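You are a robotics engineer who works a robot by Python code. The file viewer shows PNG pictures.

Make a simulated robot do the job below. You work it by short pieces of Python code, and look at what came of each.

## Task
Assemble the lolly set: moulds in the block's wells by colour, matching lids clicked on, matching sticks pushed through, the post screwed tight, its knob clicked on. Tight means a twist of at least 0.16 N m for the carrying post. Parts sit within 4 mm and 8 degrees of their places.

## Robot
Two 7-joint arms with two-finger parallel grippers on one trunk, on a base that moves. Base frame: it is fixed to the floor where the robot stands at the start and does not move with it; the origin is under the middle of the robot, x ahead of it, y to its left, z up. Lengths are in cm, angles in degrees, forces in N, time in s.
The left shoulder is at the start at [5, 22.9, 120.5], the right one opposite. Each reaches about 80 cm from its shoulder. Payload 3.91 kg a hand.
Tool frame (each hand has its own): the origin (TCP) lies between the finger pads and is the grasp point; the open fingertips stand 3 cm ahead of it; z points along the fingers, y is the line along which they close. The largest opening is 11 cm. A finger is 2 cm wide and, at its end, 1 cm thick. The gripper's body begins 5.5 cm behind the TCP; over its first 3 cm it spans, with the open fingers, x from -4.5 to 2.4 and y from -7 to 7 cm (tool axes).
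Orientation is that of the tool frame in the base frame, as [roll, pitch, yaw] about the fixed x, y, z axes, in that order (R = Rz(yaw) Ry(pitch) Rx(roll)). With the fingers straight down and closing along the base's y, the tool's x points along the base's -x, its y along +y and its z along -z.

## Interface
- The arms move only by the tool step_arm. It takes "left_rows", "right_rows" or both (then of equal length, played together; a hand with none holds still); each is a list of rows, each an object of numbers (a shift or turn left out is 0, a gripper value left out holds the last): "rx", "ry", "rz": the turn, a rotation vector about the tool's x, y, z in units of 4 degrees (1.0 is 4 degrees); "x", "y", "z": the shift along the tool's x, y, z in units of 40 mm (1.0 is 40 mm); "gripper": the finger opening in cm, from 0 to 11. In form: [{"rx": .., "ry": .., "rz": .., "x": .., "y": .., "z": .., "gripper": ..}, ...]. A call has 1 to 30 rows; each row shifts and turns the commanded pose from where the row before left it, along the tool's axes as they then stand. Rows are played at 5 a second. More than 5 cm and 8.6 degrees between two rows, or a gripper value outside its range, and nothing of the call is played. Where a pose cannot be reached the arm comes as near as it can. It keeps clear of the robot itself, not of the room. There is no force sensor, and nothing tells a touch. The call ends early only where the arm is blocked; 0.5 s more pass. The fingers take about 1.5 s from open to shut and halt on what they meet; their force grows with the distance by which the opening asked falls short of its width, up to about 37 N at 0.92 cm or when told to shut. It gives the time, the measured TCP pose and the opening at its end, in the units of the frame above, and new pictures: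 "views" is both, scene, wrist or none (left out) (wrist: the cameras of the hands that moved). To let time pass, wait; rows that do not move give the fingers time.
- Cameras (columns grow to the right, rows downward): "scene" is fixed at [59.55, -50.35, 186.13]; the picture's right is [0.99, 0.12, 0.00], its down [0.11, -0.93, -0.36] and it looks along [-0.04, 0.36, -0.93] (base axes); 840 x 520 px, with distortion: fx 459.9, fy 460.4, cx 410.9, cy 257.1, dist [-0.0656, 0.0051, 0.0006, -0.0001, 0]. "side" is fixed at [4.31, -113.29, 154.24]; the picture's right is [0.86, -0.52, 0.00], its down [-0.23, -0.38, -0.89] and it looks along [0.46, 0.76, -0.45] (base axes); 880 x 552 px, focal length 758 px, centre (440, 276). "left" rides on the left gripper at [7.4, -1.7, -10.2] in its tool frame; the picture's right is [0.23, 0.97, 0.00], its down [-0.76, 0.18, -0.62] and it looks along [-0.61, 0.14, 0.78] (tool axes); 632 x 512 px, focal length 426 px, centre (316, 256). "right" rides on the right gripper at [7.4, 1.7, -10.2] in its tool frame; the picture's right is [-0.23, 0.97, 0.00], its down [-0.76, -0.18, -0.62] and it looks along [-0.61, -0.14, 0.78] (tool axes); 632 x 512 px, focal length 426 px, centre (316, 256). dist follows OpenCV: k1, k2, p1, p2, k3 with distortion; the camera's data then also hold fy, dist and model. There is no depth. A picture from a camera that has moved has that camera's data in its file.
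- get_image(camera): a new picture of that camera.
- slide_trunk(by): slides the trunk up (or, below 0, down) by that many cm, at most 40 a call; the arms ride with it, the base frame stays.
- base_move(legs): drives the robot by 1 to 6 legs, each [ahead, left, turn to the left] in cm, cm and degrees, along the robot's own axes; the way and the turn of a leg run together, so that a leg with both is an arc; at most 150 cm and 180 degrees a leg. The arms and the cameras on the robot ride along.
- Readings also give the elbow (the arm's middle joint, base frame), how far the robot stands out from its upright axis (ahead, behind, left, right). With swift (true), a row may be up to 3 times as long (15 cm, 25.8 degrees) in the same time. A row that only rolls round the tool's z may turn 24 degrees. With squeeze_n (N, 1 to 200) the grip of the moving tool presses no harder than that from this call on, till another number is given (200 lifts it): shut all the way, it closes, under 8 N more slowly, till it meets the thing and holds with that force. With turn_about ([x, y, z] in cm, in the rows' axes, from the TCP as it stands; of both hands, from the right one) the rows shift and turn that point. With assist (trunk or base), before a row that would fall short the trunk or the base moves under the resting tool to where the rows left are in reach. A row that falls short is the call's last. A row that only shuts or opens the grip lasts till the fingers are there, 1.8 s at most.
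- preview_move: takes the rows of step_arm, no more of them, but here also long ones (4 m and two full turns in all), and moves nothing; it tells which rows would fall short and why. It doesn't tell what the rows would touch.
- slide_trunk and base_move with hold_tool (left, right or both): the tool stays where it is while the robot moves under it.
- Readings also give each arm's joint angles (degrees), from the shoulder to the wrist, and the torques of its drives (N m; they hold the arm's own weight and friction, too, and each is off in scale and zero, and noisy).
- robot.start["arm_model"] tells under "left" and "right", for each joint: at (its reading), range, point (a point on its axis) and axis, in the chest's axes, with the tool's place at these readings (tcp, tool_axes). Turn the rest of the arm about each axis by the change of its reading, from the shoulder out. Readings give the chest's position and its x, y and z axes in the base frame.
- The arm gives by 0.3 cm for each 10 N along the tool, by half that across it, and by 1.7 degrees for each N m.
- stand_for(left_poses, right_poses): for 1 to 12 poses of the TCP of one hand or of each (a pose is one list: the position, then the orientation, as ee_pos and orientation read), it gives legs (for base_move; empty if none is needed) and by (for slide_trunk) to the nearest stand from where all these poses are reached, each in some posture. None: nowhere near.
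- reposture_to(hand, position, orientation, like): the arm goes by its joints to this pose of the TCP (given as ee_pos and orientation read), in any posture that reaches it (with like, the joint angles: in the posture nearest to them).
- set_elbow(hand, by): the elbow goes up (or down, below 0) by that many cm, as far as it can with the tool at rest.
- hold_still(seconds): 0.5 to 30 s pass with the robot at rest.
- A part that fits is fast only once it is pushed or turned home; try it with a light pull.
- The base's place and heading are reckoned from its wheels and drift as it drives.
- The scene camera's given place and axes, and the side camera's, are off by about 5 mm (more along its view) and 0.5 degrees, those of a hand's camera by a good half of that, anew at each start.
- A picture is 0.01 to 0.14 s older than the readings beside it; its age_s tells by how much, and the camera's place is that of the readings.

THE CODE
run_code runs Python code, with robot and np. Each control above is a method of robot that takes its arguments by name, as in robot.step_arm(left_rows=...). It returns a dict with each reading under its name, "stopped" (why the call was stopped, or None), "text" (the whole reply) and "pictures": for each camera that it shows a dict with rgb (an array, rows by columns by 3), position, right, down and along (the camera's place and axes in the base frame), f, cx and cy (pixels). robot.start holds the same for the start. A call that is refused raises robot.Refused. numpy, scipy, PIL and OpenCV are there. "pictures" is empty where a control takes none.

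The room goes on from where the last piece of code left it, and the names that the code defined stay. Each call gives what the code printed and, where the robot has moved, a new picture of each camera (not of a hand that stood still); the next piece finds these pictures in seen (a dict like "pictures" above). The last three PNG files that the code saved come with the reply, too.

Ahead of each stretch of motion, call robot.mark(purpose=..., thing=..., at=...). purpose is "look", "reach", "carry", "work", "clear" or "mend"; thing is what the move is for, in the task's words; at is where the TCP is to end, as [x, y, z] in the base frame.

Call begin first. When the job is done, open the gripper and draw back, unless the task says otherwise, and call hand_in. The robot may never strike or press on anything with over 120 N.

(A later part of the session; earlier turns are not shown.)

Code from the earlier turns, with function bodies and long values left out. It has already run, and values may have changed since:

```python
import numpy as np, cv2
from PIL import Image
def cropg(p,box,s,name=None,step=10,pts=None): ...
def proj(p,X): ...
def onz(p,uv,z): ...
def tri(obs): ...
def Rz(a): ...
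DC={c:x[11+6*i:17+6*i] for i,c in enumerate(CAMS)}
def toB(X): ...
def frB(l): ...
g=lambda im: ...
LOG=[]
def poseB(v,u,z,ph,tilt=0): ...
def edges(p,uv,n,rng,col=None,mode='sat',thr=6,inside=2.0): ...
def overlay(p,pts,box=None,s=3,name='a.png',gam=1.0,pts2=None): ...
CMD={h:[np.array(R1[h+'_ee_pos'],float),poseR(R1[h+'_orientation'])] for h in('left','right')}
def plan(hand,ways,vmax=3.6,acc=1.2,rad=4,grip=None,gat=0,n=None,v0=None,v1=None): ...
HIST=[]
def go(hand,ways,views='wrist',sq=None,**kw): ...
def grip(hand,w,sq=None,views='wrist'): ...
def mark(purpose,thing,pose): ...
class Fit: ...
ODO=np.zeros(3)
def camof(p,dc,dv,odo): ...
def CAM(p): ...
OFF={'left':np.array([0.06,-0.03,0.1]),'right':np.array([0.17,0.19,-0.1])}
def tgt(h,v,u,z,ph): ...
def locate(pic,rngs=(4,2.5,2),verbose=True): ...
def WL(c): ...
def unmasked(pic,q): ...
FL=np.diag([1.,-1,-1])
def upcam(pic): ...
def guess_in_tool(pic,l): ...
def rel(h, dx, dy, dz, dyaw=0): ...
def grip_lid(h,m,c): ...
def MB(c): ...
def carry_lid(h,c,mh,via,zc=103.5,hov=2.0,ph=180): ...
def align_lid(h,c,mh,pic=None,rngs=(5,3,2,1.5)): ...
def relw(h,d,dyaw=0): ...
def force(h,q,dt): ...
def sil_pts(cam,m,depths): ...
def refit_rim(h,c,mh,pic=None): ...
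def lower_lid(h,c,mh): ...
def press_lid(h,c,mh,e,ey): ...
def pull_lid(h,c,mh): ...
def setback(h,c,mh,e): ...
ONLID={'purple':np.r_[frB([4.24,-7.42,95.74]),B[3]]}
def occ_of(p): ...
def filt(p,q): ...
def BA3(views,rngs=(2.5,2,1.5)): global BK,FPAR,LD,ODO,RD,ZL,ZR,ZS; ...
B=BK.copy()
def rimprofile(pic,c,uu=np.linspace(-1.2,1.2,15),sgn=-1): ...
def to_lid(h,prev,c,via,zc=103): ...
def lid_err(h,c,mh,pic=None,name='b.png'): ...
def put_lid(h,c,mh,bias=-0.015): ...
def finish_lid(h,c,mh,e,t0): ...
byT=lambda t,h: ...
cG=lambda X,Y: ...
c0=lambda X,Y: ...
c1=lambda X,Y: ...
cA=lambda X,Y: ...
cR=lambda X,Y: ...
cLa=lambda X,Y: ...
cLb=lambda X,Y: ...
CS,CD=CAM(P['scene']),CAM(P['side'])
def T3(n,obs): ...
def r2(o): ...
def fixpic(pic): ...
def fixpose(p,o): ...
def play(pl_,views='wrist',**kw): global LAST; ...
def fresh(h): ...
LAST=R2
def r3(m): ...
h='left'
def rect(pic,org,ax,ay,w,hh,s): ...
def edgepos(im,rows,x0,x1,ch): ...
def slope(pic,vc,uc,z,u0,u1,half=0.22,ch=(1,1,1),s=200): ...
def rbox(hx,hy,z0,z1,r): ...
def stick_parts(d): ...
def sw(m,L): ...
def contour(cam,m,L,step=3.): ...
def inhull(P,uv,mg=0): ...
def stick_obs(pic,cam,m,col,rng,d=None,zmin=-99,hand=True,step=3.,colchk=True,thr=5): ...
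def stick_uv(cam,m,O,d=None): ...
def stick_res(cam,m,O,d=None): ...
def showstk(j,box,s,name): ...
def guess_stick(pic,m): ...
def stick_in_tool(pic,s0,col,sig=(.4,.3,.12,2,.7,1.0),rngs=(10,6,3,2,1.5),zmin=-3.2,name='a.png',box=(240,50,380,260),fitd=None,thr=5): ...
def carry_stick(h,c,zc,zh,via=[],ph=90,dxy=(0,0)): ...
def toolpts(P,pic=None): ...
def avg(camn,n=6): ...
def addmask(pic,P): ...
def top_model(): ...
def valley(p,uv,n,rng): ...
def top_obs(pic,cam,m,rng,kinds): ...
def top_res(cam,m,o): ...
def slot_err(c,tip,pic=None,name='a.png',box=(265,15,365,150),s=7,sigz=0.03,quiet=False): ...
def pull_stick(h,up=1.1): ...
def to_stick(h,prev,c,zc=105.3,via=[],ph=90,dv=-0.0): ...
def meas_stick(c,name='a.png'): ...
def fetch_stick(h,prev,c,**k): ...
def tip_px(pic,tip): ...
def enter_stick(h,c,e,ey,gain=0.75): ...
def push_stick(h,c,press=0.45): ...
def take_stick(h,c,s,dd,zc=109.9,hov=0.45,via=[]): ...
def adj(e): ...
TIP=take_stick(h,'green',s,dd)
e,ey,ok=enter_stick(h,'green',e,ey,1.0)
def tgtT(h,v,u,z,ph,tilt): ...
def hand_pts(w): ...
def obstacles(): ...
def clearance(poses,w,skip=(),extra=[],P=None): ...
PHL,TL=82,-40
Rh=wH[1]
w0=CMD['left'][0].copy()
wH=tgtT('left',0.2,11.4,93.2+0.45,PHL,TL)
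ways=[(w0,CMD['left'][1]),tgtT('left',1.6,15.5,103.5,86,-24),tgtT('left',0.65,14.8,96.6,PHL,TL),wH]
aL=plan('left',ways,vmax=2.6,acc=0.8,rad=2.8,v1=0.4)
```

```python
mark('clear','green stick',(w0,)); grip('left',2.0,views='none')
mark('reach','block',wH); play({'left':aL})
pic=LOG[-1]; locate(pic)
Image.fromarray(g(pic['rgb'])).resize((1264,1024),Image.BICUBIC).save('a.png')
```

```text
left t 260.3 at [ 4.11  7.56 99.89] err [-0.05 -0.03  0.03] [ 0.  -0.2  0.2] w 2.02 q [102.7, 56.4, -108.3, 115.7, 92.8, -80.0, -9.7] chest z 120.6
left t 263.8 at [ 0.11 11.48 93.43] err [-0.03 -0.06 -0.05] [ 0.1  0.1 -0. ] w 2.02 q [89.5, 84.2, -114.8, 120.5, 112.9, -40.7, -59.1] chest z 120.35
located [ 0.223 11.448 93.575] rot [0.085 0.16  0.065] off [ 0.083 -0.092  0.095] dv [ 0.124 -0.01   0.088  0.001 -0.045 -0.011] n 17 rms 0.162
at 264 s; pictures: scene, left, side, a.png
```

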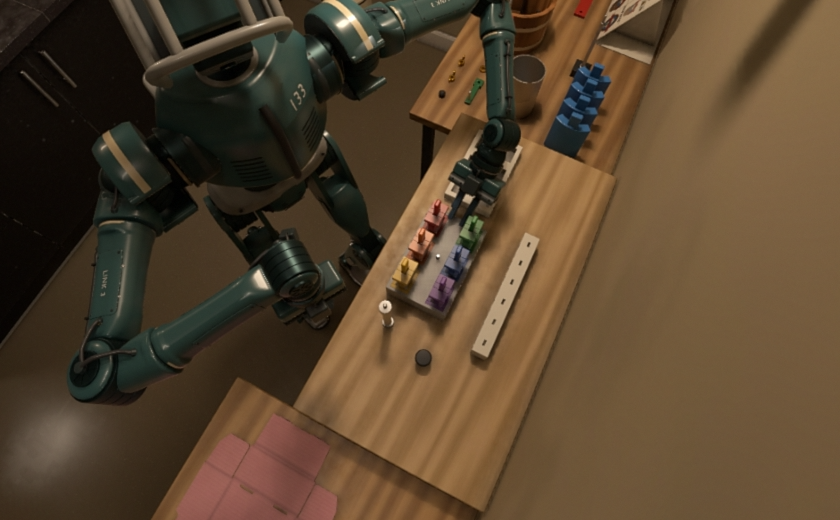

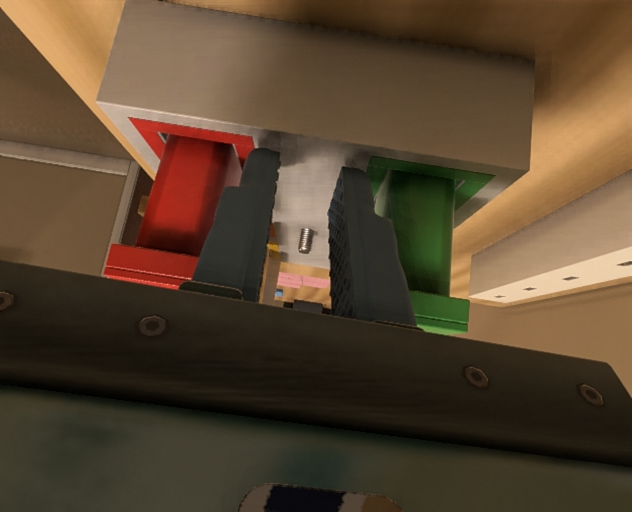

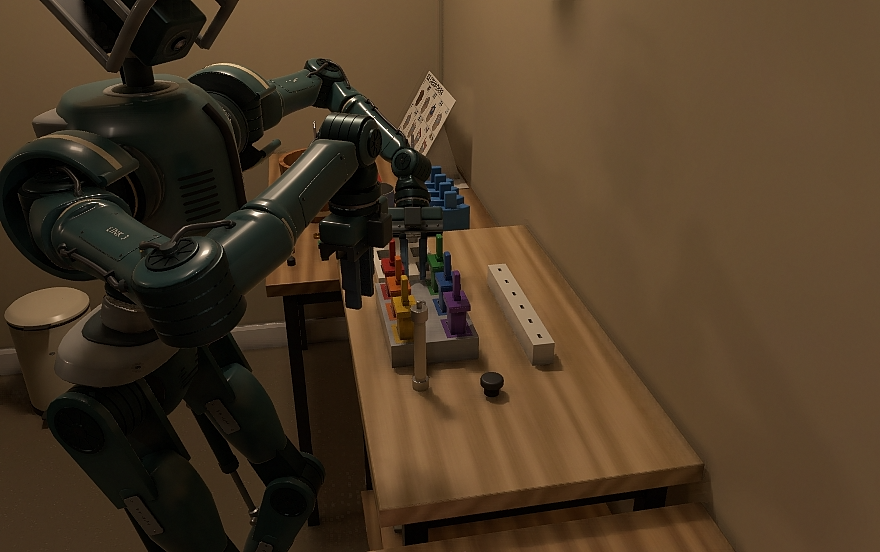

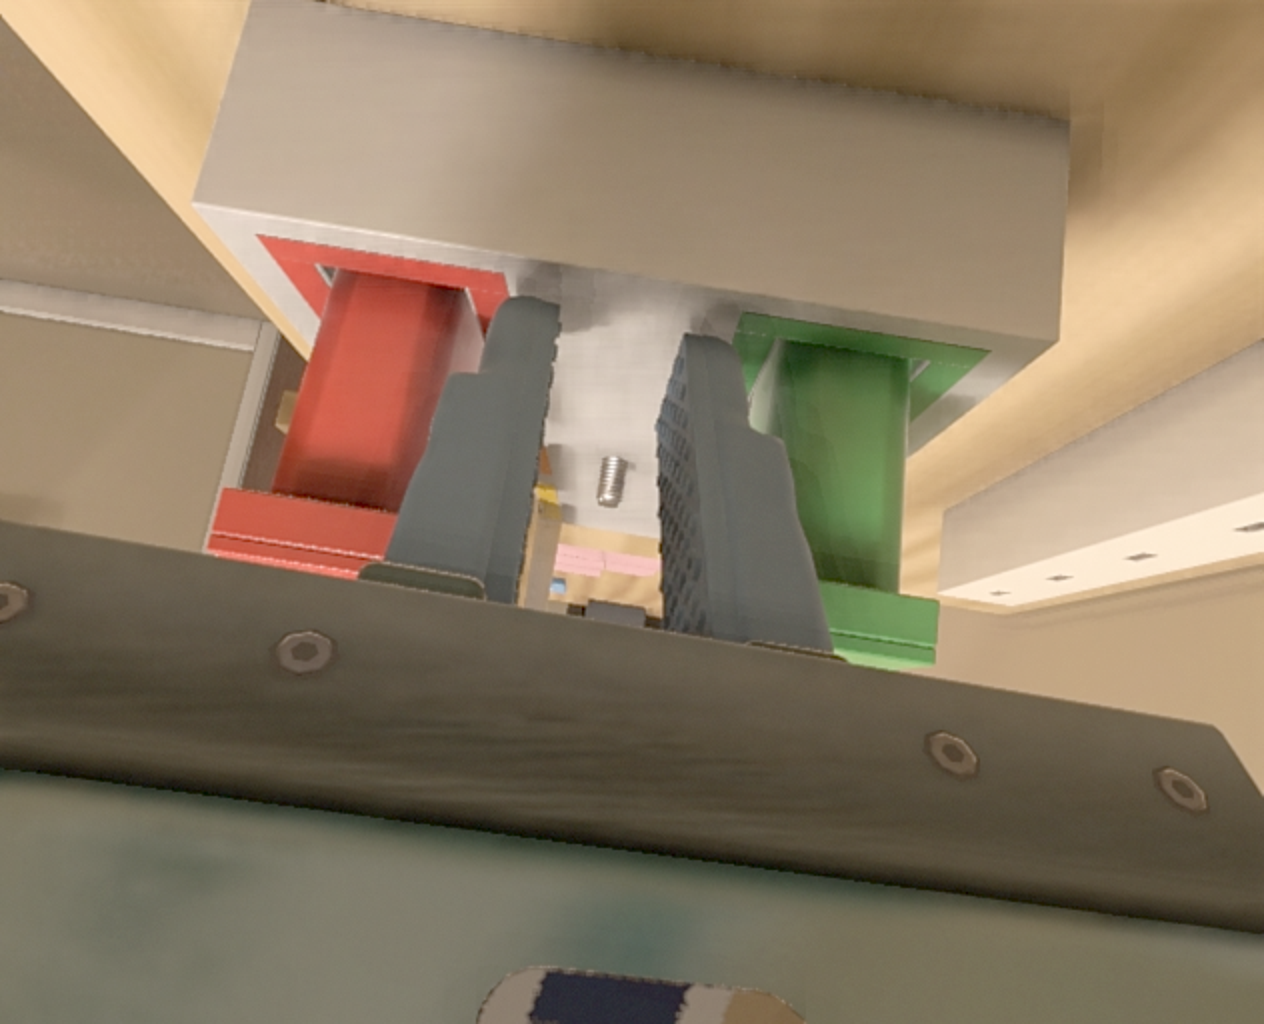

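```python
t0=HIST[-1][6]
mark('work','block',relw('left',[0,0,-0.4]))
go('left',[relw('left',[0,0,-1.0])],vmax=0.3,acc=0.3,v1=0.12)
pL=LOG[-1]; locate(pL); print('force',force('left',HIST[-1][7],np.array(HIST[-1][6])-t0))
def cyl(r,z0,z1,n=48,ch=0.0):
    a=np.arange(n)*2*np.pi/n; ring=lambda r,z:np.c_[r*np.cos(a),r*np.sin(a),np.full(n,z)]
    return np.concatenate([ring(r-ch,z0),ring(r,z0+ch+1e-3),ring(r,z1-ch-1e-3),ring(r-ch,z1)])
def part_obs(pic,cam,m,parts,rng,hand=True,step=3.,thr=5,use=None):
    C=[contour(cam,m,L,step) for L in parts]; O=[]
    for k,(L,(i0,i1,t,n,P)) in enumerate(zip(parts,C)):
        if use is not None and k not in use: continue
        X=L[i0]*(1-t)+L[i1]*t; uv=proj(cam,sw(m,X)); ok=np.ones(len(uv),bool)
        for j in range(len(parts)):
            if j!=k: ok&=~inhull(C[j][4],uv,1.5)
        H,W=pic['rgb'].shape[:2]; ok&=(uv[:,0]>8)&(uv[:,0]<W-8)&(uv[:,1]>8)&(uv[:,1]<H-8)
        if hand and ok.any(): ok[ok]&=unmasked(pic,uv[ok])
        if not ok.any(): continue
        i=np.where(ok)[0]; q,o2=edges(pic,uv[i],n[i],rng,None,'abs',thr=thr); i=i[o2]
        if len(i): O.append((k,i0[i],i1[i],t[i],q[o2],n[i]))
    return O
def part_uv(cam,m,O,parts): return [proj(cam,sw(m,parts[k][i0]*(1-t)+parts[k][i1]*t)) for k,i0,i1,t,q,n in O]
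def part_res(cam,m,O,parts): return np.concatenate([np.zeros(0)]+[((uv-o[4])*o[5]).sum(1) for uv,o in zip(part_uv(cam,m,O,parts),O)])/0.5
def outline(cam,m,parts): return np.concatenate([proj(cam,sw(m,L[i0]*(1-t)+L[i1]*t)) for L in parts for i0,i1,t,n,P in [contour(cam,m,L)]])
PD=np.array([1.3,1.4,0.925,1.275,12.1,13.88,0.4,15.07])
def post_parts(d): return [cyl(d[0],0,d[1],ch=0.05),cyl(d[2],d[1],d[4]),cyl(d[3],d[4],d[5],ch=0.05),cyl(d[6],d[5],d[7],ch=0.03)]
POST=np.r_[frB([-3.55,-17.16,86.1]),0,0,0]
p234=[p for p in LOG if p['t']==234.3][0]
overlay(p234,outline(CAM(p234),POST,post_parts(PD)),(100,125,225,290),6,'a.png',0.7)
A=avg('left',3); pLa=dict(pL); pLa['rgb']=A.astype(np.uint8); pLa.pop('F',None)
overlay(pLa,outline(CAM(pL),np.r_[frB([0,0,90.26]),0,0,0],[cyl(0.375,0,1.24)]),(285,210,330,270),16,'b.png',0.7);
```

```text
left t 264.7 at [ 0.19 11.58 93.04] err [0.05 0.04 0.56] [-0.1  0.  -0.1] w 1.98 q [88.8, 83.9, -114.8, 119.9, 113.3, -40.0, -60.1] chest z 120.38
located [ 0.31  11.491 93.252] rot [-0.155  0.015  0.066] off [ 0.17  -0.049  0.772] dv [ 0.031  0.023  0.092  0.027  0.049 -0.025] n 19 rms 0.294
force [0.728 0.954 9.952]
at 265 s; pictures: scene, left, side, a.png, b.png
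```

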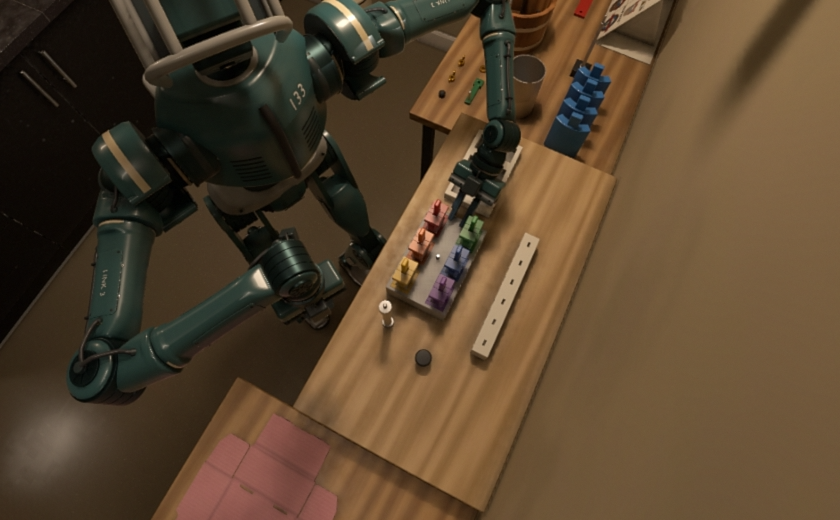

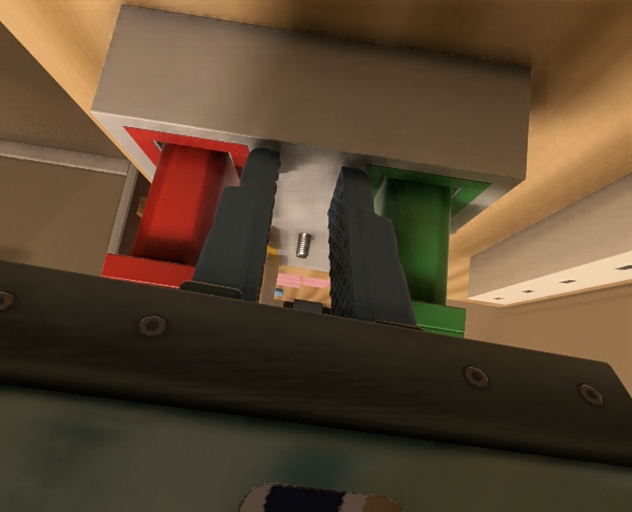

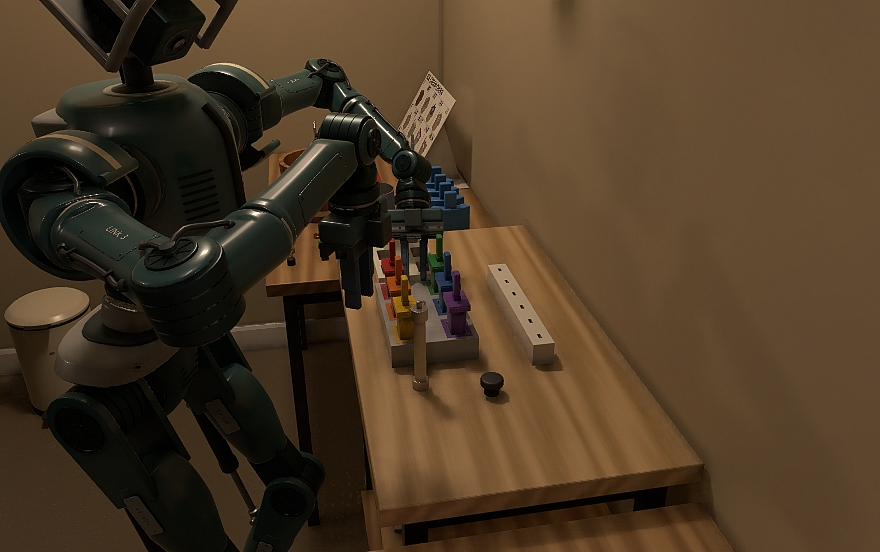

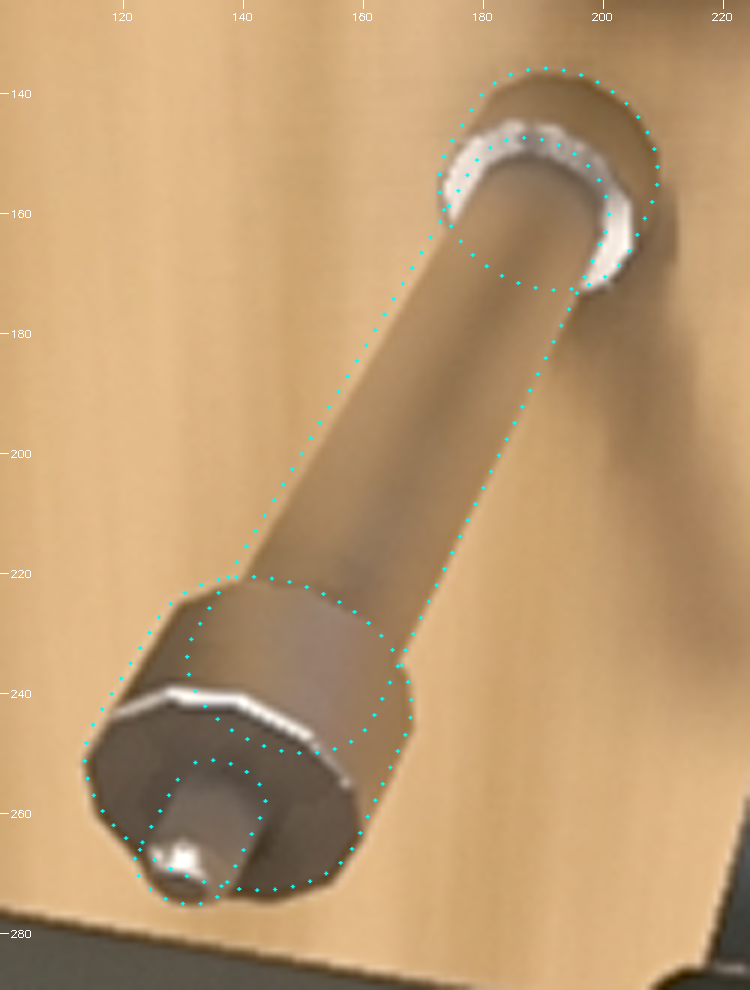

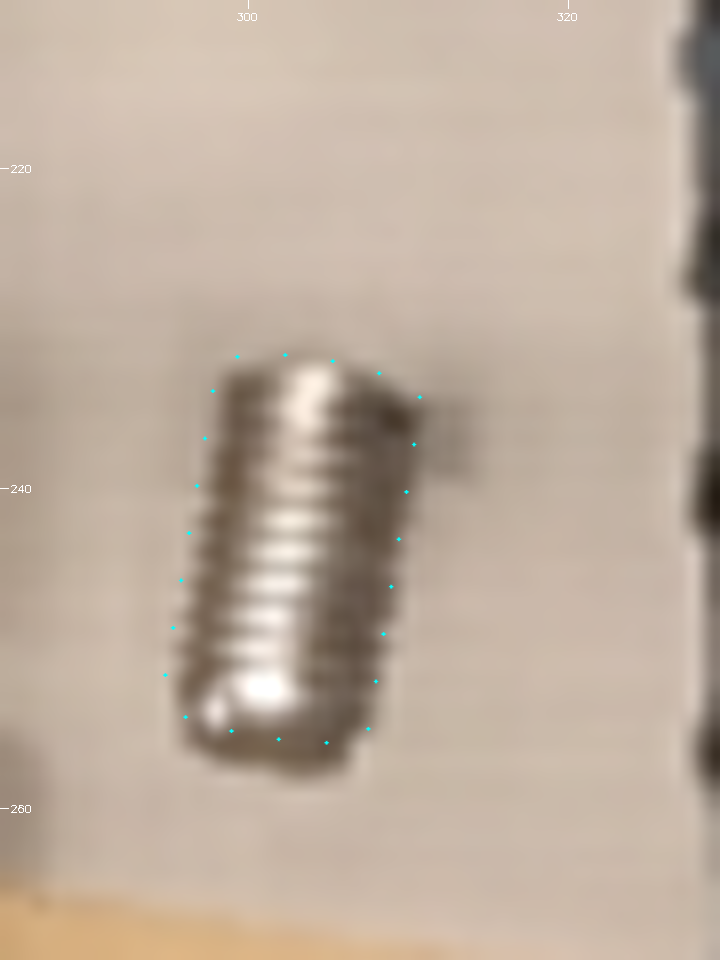

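```python
print(LAST['right_joint angles'],toB(CMD['right'][0]),toB(np.array(LAST['right_ee_pos'])),LAST['right_width'])
print([k for k in LAST.keys()])
print(robot.start['arm_model']['right'])
for ph in (180,190,200):
    a=plan('right',[tgt('right',-3.52,-17.16,106.5,ph),tgt('right',-3.52,-17.16,100.9,ph)],vmax=3,acc=1,rad=2.5)
    print(ph,robot.preview_move(right_rows=a[0])['text'])
for ph in (200,210,215,220,225):
    a=plan('right',[tgt('right',-2,-12,112,190),tgt('right',0,0,106.5,ph)],vmax=3,acc=1,rad=2.5)
    print(ph,robot.preview_move(right_rows=a[0])['text'][:300])
```

```text
[91.3, 38.5, -76.6, 117.8, -82.6, 102.0, -91.7] [-12.644 -24.285 109.   ] [-12.392 -24.072 109.04 ] 2.79
['stopped', 'text', 'time_s', 'left_ee_pos', 'left_orientation', 'left_width', 'left_joint angles', 'left_joint torques', 'left_elbow', 'right_ee_pos', 'right_orientation', 'right_width', 'right_joint angles', 'right_joint torques', 'right_elbow', "left joints allow a turn about the tool's z of", 'trunk travel left (down, up)', 'robot x, y, heading', 'stands out', 'chest position', 'chest axes', 'pictures']
{'at': [84.57, 47.98, -59.74, 119.67, -79.69, 114.44, -107.05], 'range': [[-66.0, 170.0], [-23.0, 147.0], [-147.0, 147.0], [2.0, 144.0], [-164.0, 164.0], [-115.0, 115.0], [-172.0, 172.0]], 'point': [[5.0, -16.46, 0.0], [5.0, -22.9, 0.0], [11.2, -29.81, -0.59], [27.03, -44.77, -1.08], [31.43, -37.14, 3.22], [36.87, -19.39, 11.68], [36.87, -19.39, 6.18]], 'axis': [[0.0, -1.0, 0.0], [-0.0947, 0.0, -0.9955], [0.6664, -0.7429, -0.0634], [-0.2909, -0.3373, 0.8953], [0.2667, 0.8701, 0.4144], [-0.9561, 0.2931, -0.0002], [0.0004, 0.0006, -1.0]], 'slides': [False, False, False, False, False, False, False], 'tcp': [36.88, -19.38, -7.32], 'tool_axes': [[-1.0, -0.0001, -0.0004], [-0.0001, 1.0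, 0.0006], [0.0004, 0.0006, -1.0]]}
180 every row is in reach
190 every row is in reach
200 every row is in reach
200 every row is in reach
210 every row is in reach
215 every row is in reach
220 every row is in reach
225 every row is in reach
at 265 s; pictures: scene, side
```

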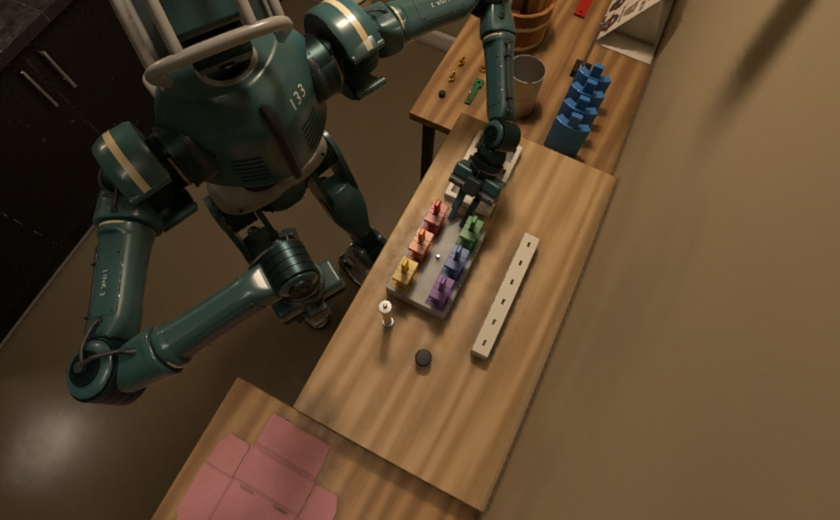

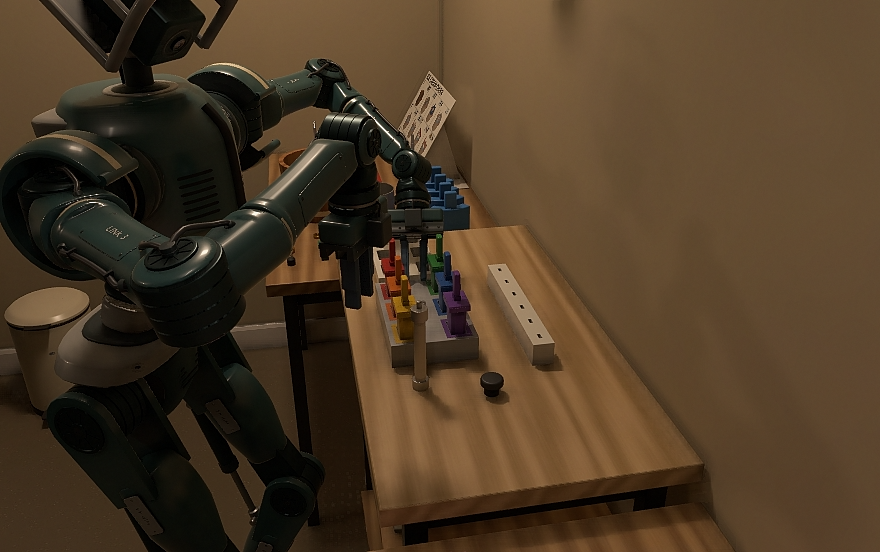

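```python
h='right'; OFF['right']=np.array([0.15,0.1,0.08])
w=tgt(h,-3.5,-17.17,100.95,195)
a=plan(h,[tgt(h,-3.5,-17.17,107.3,195),w],vmax=2.6,acc=0.8,rad=2.2,grip=4.6,gat=0); print(len(a[0]),robot.preview_move(right_rows=a[0])['text'])
print(np.array([toB(p) for p,R in a[1]]).round(1).tolist())
mark('reach','post',w); play({h:a})
pic=LOG[-1]; locate(pic); print(LAST["right joints allow a turn about the tool's z of"])
overlay(pic,outline(CAM(pic),POST,post_parts(PD)),(220,30,420,310),3,'a.png',0.7);
```

```text
15 every row is in reach
[[-12.3, -24.0, 108.9], [-11.7, -23.6, 108.8], [-10.8, -22.9, 108.6], [-9.9, -22.1, 108.4], [-8.9, -21.3, 108.3], [-7.9, -20.6, 108.1], [-6.9, -19.8, 107.9], [-6.0, -19.1, 107.7], [-5.0, -18.3, 107.5], [-4.1, -17.6, 107.1], [-3.7, -17.3, 105.7], [-3.7, -17.3, 103.9], [-3.7, -17.3, 102.5], [-3.7, -17.3, 101.5], [-3.7, -17.3, 100.9]]
right t 268.1 at [ -3.75 -17.28 100.77] err [-0.1  -0.01 -0.1 ] [-0.1 -0.2 -0. ] w 4.59 q [86.2, 19.1, -86.5, 97.4, -93.4, 92.8, -139.1] chest z 120.3
located [ -3.596 -17.307 100.873] rot [-0.18  -0.082 -0.206] off [ 0.054 -0.037  0.003] dv [-0.042  0.062  0.11  -0.006  0.079 -0.06 ] n 31 rms 0.27
[310.0, -30.0]
at 268 s; pictures: scene, right, side, a.png
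```

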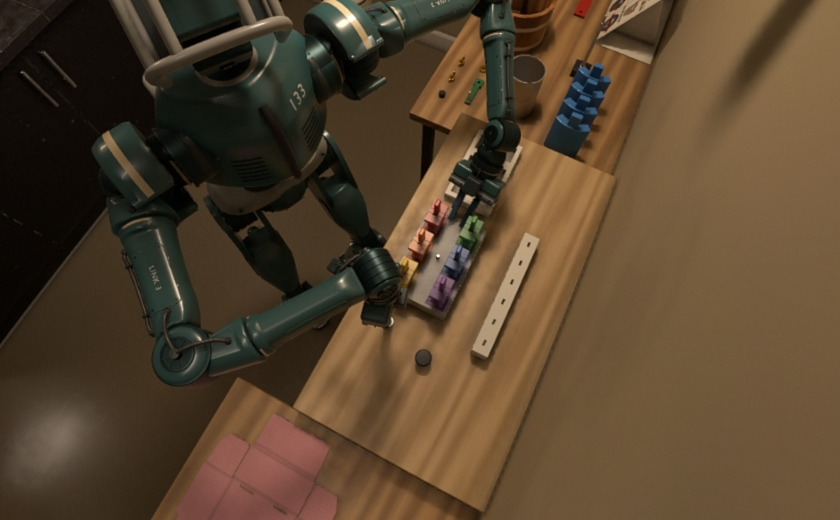

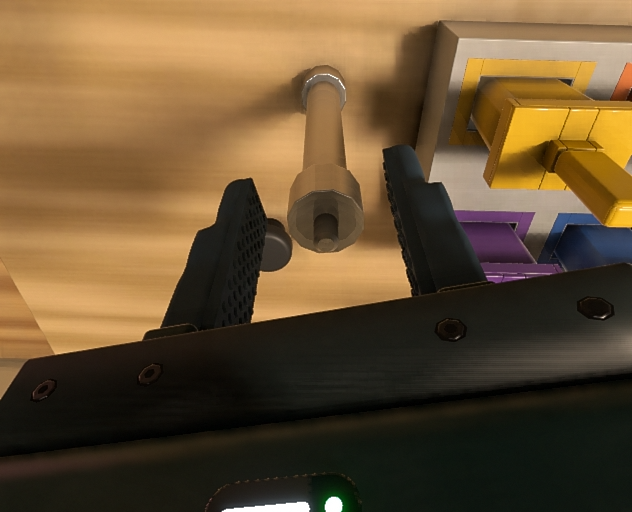

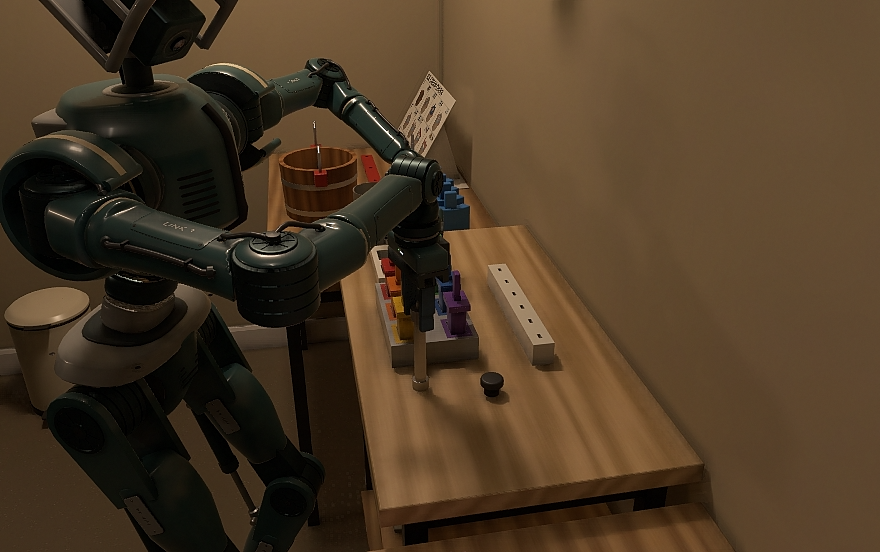

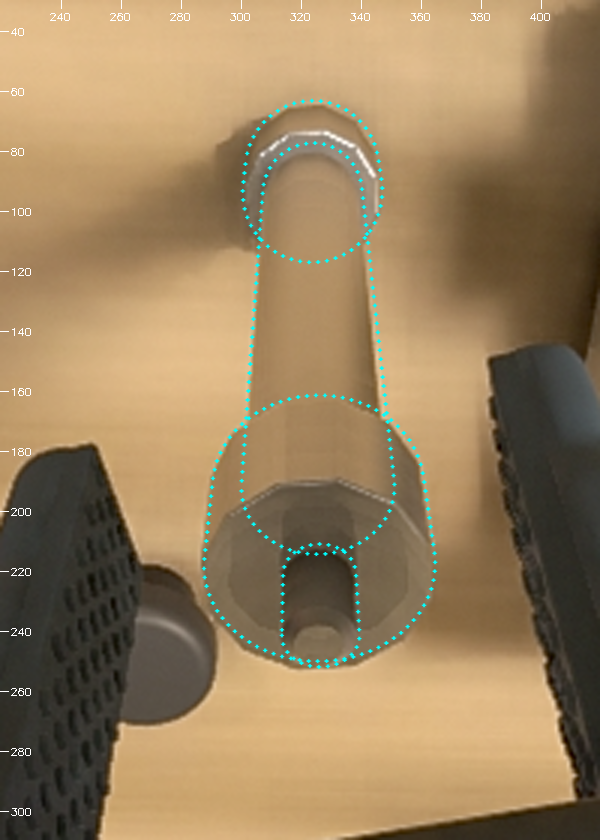

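```python
def post_parts(d): return [cyl(d[0],0,d[1],12,0.04),cyl(d[2],d[1],d[4]),cyl(d[3],d[4],d[5],12,0.04),cyl(d[6],d[5],d[7],ch=0.15)]
PD=np.array([1.29,1.55,0.88,1.29,12.1,13.92,0.4,15.1]); PD0=PD.copy(); pR=LOG[-1]
p238=[p for p in LOG if p['t']==238.0][0]
best=None
for yaw in range(0,30,5):
    m=POST.copy(); m[3]=yaw; O=part_obs(pR,CAM(pR),m,post_parts(PD),2.5,use=(2,),step=2)
    F=Fit();F.add('m',m,[.2,.2,.01,5,.01,.01]);F.term(['m'],lambda m:part_res(CAM(pR),m,O,post_parts(PD)));F.solve(4); r=np.mean(np.abs(F.rs[0])); print(yaw,F.v['m'][3].round(1),round(r,2))
    if best is None or r<best[0]: best=(r,F.v['m'])
POST=best[1].copy(); m0=POST.copy(); vs=[pR,p234]
for rng in (3,2,1.5):
    F=Fit();F.add('m',POST,[.2,.2,.02,5,.01,.01],m0);F.add('d',PD,[.05,.2,.05,.05,.2,.2,.05,.2],PD0); OO=[]
    for j,p in enumerate(vs):
        O=part_obs(p,CAM(p),POST,post_parts(PD),rng,step=2); OO.append(O); F.add('v%d'%j,p['dv'],[.04]*3+[.04]*3)
        F.term(['m','d','v%d'%j],lambda m,d,dv,O=O,p=p:part_res(camof(p,DC[p['hand']],dv,ODO),m,O,post_parts(d)))
    F.solve(4); POST=F.v['m']; PD=F.v['d']
print(toB(POST[:3]),POST[3],PD,F.sd['d'],[np.sqrt(np.mean(r**2)).round(2) for r in F.rs[:2]],F.v['v0']-pR['dv'],F.v['v1']-p234['dv'])
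def post_in_tool(pic,m0,sig=(.3,.3,.03,5,.15,.15),rngs=(3,2,1.5),name='a.png',use=None):
    cam=upcam(pic); m=np.array(m0,float); parts=post_parts(PD)
    for rng in rngs:
        O=part_obs(pic,cam,m,parts,rng,step=2,use=use); F=Fit();F.add('m',m,sig,m0);F.term(['m'],lambda m:part_res(cam,m,O,parts));F.solve(4); m=F.v['m']
    print('post foot in hand',m,'collar',sw(m,np.array([0,0,13.])),'sd',F.sd['m'],'n',[(o[0],len(o[3])) for o in O],'rms',np.sqrt(np.mean(F.rs[0]**2)).round(2))
    if name: overlay(pic,np.concatenate(part_uv(cam,m,O,parts)),(265,45,385,265),5,name,0.7,pts2=np.concatenate([o[4] for o in O]))
    return m
mp=post_in_tool(pR,guess_stick(pR,POST))
```

```text
0 0.7 0.5
5 3.3 0.69
10 9.5 1.06
15 13.9 1.22
20 22.6 1.16
25 27.2 0.79
[ -3.523 -17.166  86.118] 1.5233253531238697 [ 1.248  1.746  0.87   1.284 12.197 14.056  0.4   15.1  ] [0.007 0.068 0.003 0.003 0.028 0.024 0.05  0.2  ] [np.float64(0.8), np.float64(0.65)] [ 0.012  0.032  0.002 -0.009  0.005  0.008] [-0.026  0.006  0.004 -0.001  0.048  0.029]
post foot in hand [  -0.075   -0.165  -14.764 -173.491    0.194   -0.03 ] collar [-0.073 -0.12  -1.764] sd [0.008 0.005 0.013 0.54  0.027 0.043] n [(0, 46), (1, 56), (2, 107)] rms 0.71
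at 268 s; pictures: a.png
```

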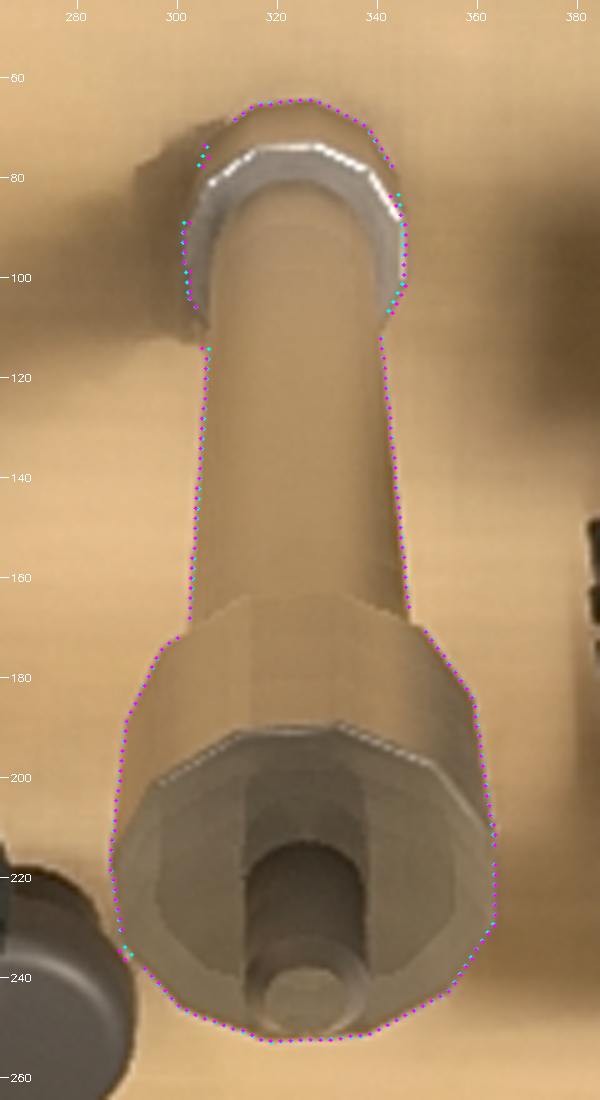

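```python
go(h,[rel(h,-0.06,-0.1,0.03,-8.4)],vmax=3,acc=3,n=2)
pic=LOG[-1]; locate(pic); mp=post_in_tool(pic,guess_stick(pic,POST))
```

```text
right t 268.7 at [ -3.72 -17.24 100.83] err [-0.11 -0.09 -0.07] [-0.2 -0.1  0.3] w 4.59 q [86.2, 18.9, -86.3, 97.2, -93.6, 92.9, -130.8] chest z 120.29
located [ -3.521 -17.222 100.892] rot [-0.139 -0.122  0.043] off [ 0.097 -0.064 -0.008] dv [-0.003  0.111  0.148  0.049  0.071 -0.049] n 29 rms 0.198
post foot in hand [   0.04    -0.11   -14.796 -164.551    0.275   -0.01 ] collar [ 0.026 -0.049 -1.796] sd [0.007 0.005 0.014 0.534 0.03  0.04 ] n [(0, 52), (1, 55), (2, 108)] rms 0.9
at 269 s; pictures: scene, right, side, a.png
```

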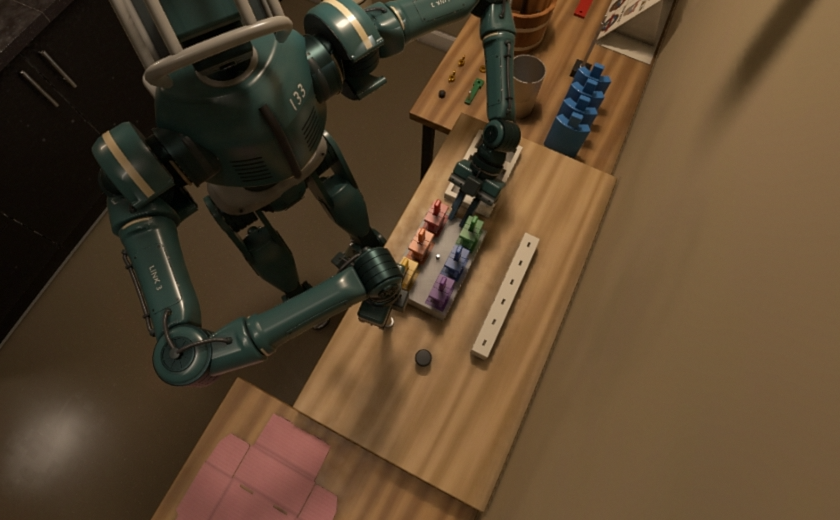

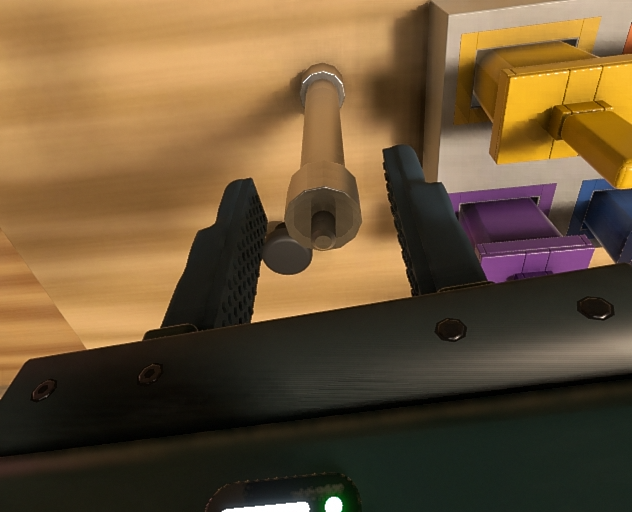

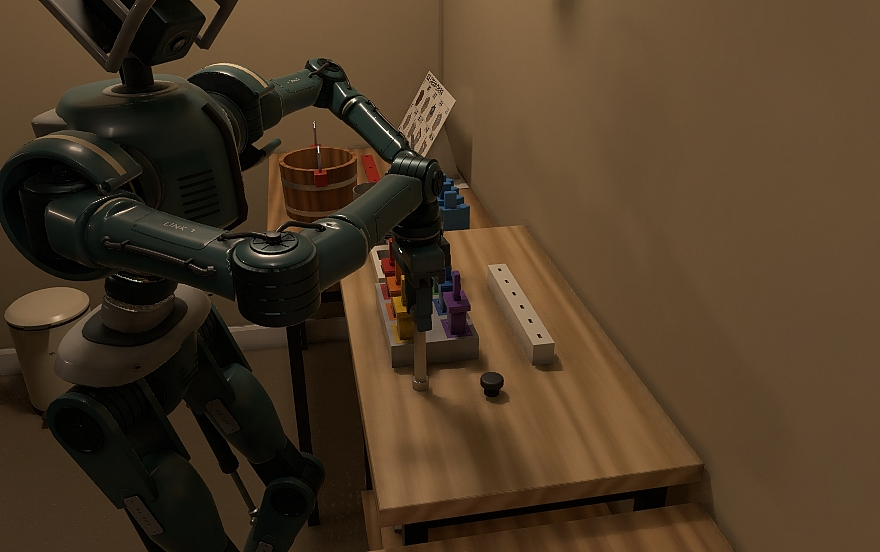

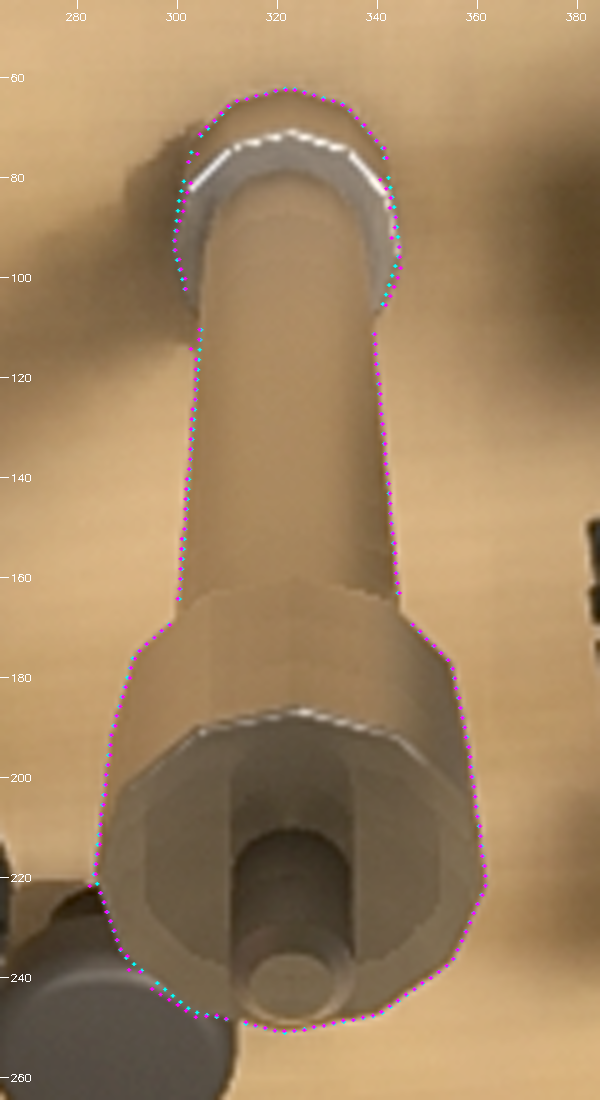

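```python
grip(h,0,35)
pic=LOG[-1]; mp=post_in_tool(pic,np.r_[0.03,0,-14.8,15,0,0],sig=(.2,.2,.03,3,.3,.3),name=None)
assert 2.2<pic['w']<2.6
OFF['right']=np.array([0.08,-0.05,0.02]); PH0=221
d=Rz(PH0)@np.r_[mp[:2],0]
w0=CMD[h][0].copy(); w0[2]=106.8
ways=[(w0,CMD[h][1]),tgt(h,-0.1,-14.2,107.6,199),tgt(h,0,-4,107.6,215),tgt(h,-d[0],-d[1],107.5,PH0),tgt(h,-d[0],-d[1],91.62+0.4-mp[2],PH0)]
a=plan(h,ways,vmax=2.2,acc=0.6,rad=2.2,v1=0.25); t=robot.preview_move(right_rows=a[0])['text']; print(len(a[0]),t)
Ppost=np.concatenate([cyl(1.28,0,1.75,12),cyl(0.87,3,6,12),cyl(0.87,2.2,9,12)])+mp[:3]
cl=clearance(a[1],2.4,skip=('table',),P=np.r_[Ppost@FL,hand_pts(2.4)]); print(cl)
print(np.array([toB(p) for p,R in a[1]]).round(1).tolist())
```

```text
right t 270.4 at [ -3.71 -17.24 100.86] err [-0.1  -0.08 -0.04] [-0.3 -0.1  0.3] w 2.49 q [86.2, 18.8, -86.3, 97.2, -93.6, 93.0, -130.8] chest z 120.3
post foot in hand [ -0.009  -0.081 -14.816  15.306  -0.262   0.016] collar [-0.021 -0.023 -1.817] sd [0.008 0.005 0.02  0.735 0.042 0.052] n [(0, 50), (1, 55), (2, 45)] rms 0.83
16 every row is in reach
[('yellow lid', (0.96, 8)), ('orange lid', (1.04, 12)), ('blue lid', (1.23, 12)), ('purple lid', (1.24, 10)), ('yellow mould', (1.3, 8)), ('orange mould', (1.38, 12))]
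[[-3.6, -17.2, 101.6], [-3.6, -17.2, 102.8], [-3.6, -17.2, 104.6], [-3.3, -16.9, 106.3], [-2.4, -16.1, 107.1], [-1.2, -15.0, 107.4], [-0.4, -13.6, 107.5], [-0.2, -11.6, 107.6], [-0.1, -9.4, 107.6], [-0.1, -7.2, 107.6], [-0.1, -5.0, 107.6], [-0.1, -3.2, 107.6], [-0.1, -1.7, 107.5], [-0.0, -0.6, 107.5], [-0.0, -0.1, 107.2], [-0.0, -0.0, 106.8]]
at 270 s; pictures: scene, right, side
```

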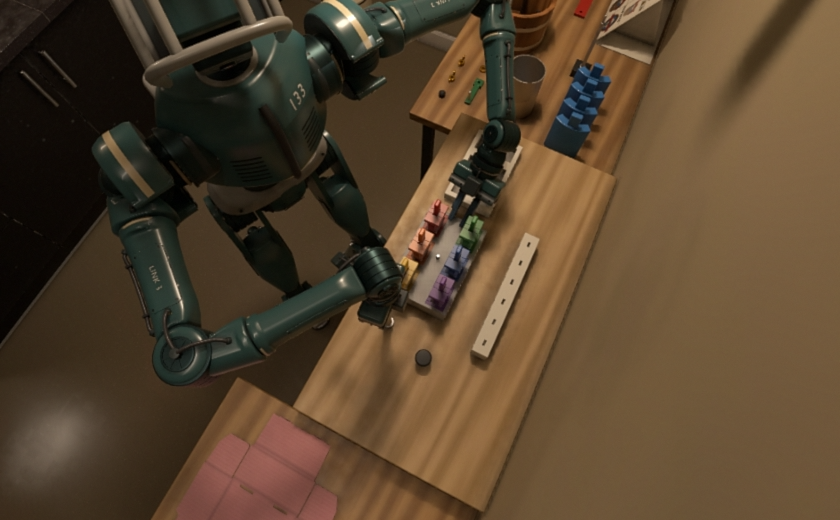

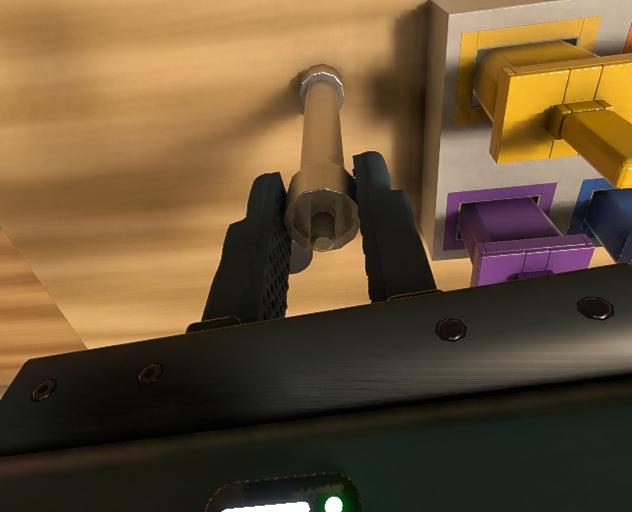

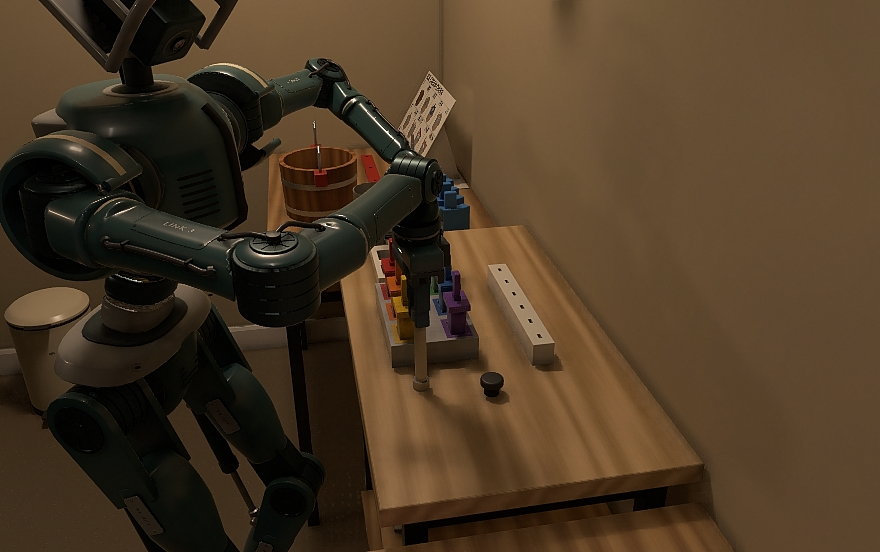

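```python
mark('carry','post',tgt(h,0,0,105.1,PH0)); play({h:a})
print(LAST["right joints allow a turn about the tool's z of"])
pic=LOG[-1]; mp=post_in_tool(pic,mp,sig=(.2,.2,.03,3,.3,.3))
def lookL(name='b.png',n=3,box=(270,205,340,310),s=10):
    r=robot.get_image(camera='left'); p=fixpic(dict(r['pictures']['left'])); p.update(hand='left',w=r['left_width'],t=r['time_s'],cmd=tuple(CMD['left']),meas=fixpose(r['left_ee_pos'],r['left_orientation']))
    if n>1: p['rgb']=((p['rgb']+avg('left',n-1)*(n-1))/n).round().astype(np.uint8)
    if name: cropg(g(p['rgb']),box,s,name,10)
    return p
pl_=lookL()
```

```text
right t 274.2 at [ -0.01   0.02 106.64] err [ 0.02  0.03 -0.18] [ 0.2 -0.1 -0. ] w 2.49 q [93.2, -12.4, -83.4, 71.1, -88.9, 96.5, -159.4] chest z 120.29
[330.0, -10.0]
post foot in hand [  0.002  -0.038 -14.804  14.347  -0.003  -0.04 ] collar [-0.007 -0.04  -1.804] sd [0.008 0.006 0.02  0.756 0.042 0.051] n [(0, 47), (1, 55), (2, 42)] rms 0.9
Traceback (most recent call last):
  File "code141", line 9, in <module>
    pl_=lookL()
  File "code141", line 5, in lookL
    r=robot.get_image(camera='left'); p=fixpic(dict(r['pictures']['left'])); p.update(hand='left',w=r['left_width'],t=r['time_s'],cmd=tuple(CMD['left']),meas=fixpose(r['left_ee_pos'],r['left_orientation']))
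                                                                                                    ~^^^^^^^^^^^^^^
KeyError: 'left_width'
at 274 s; pictures: scene, right, side, a.png
```

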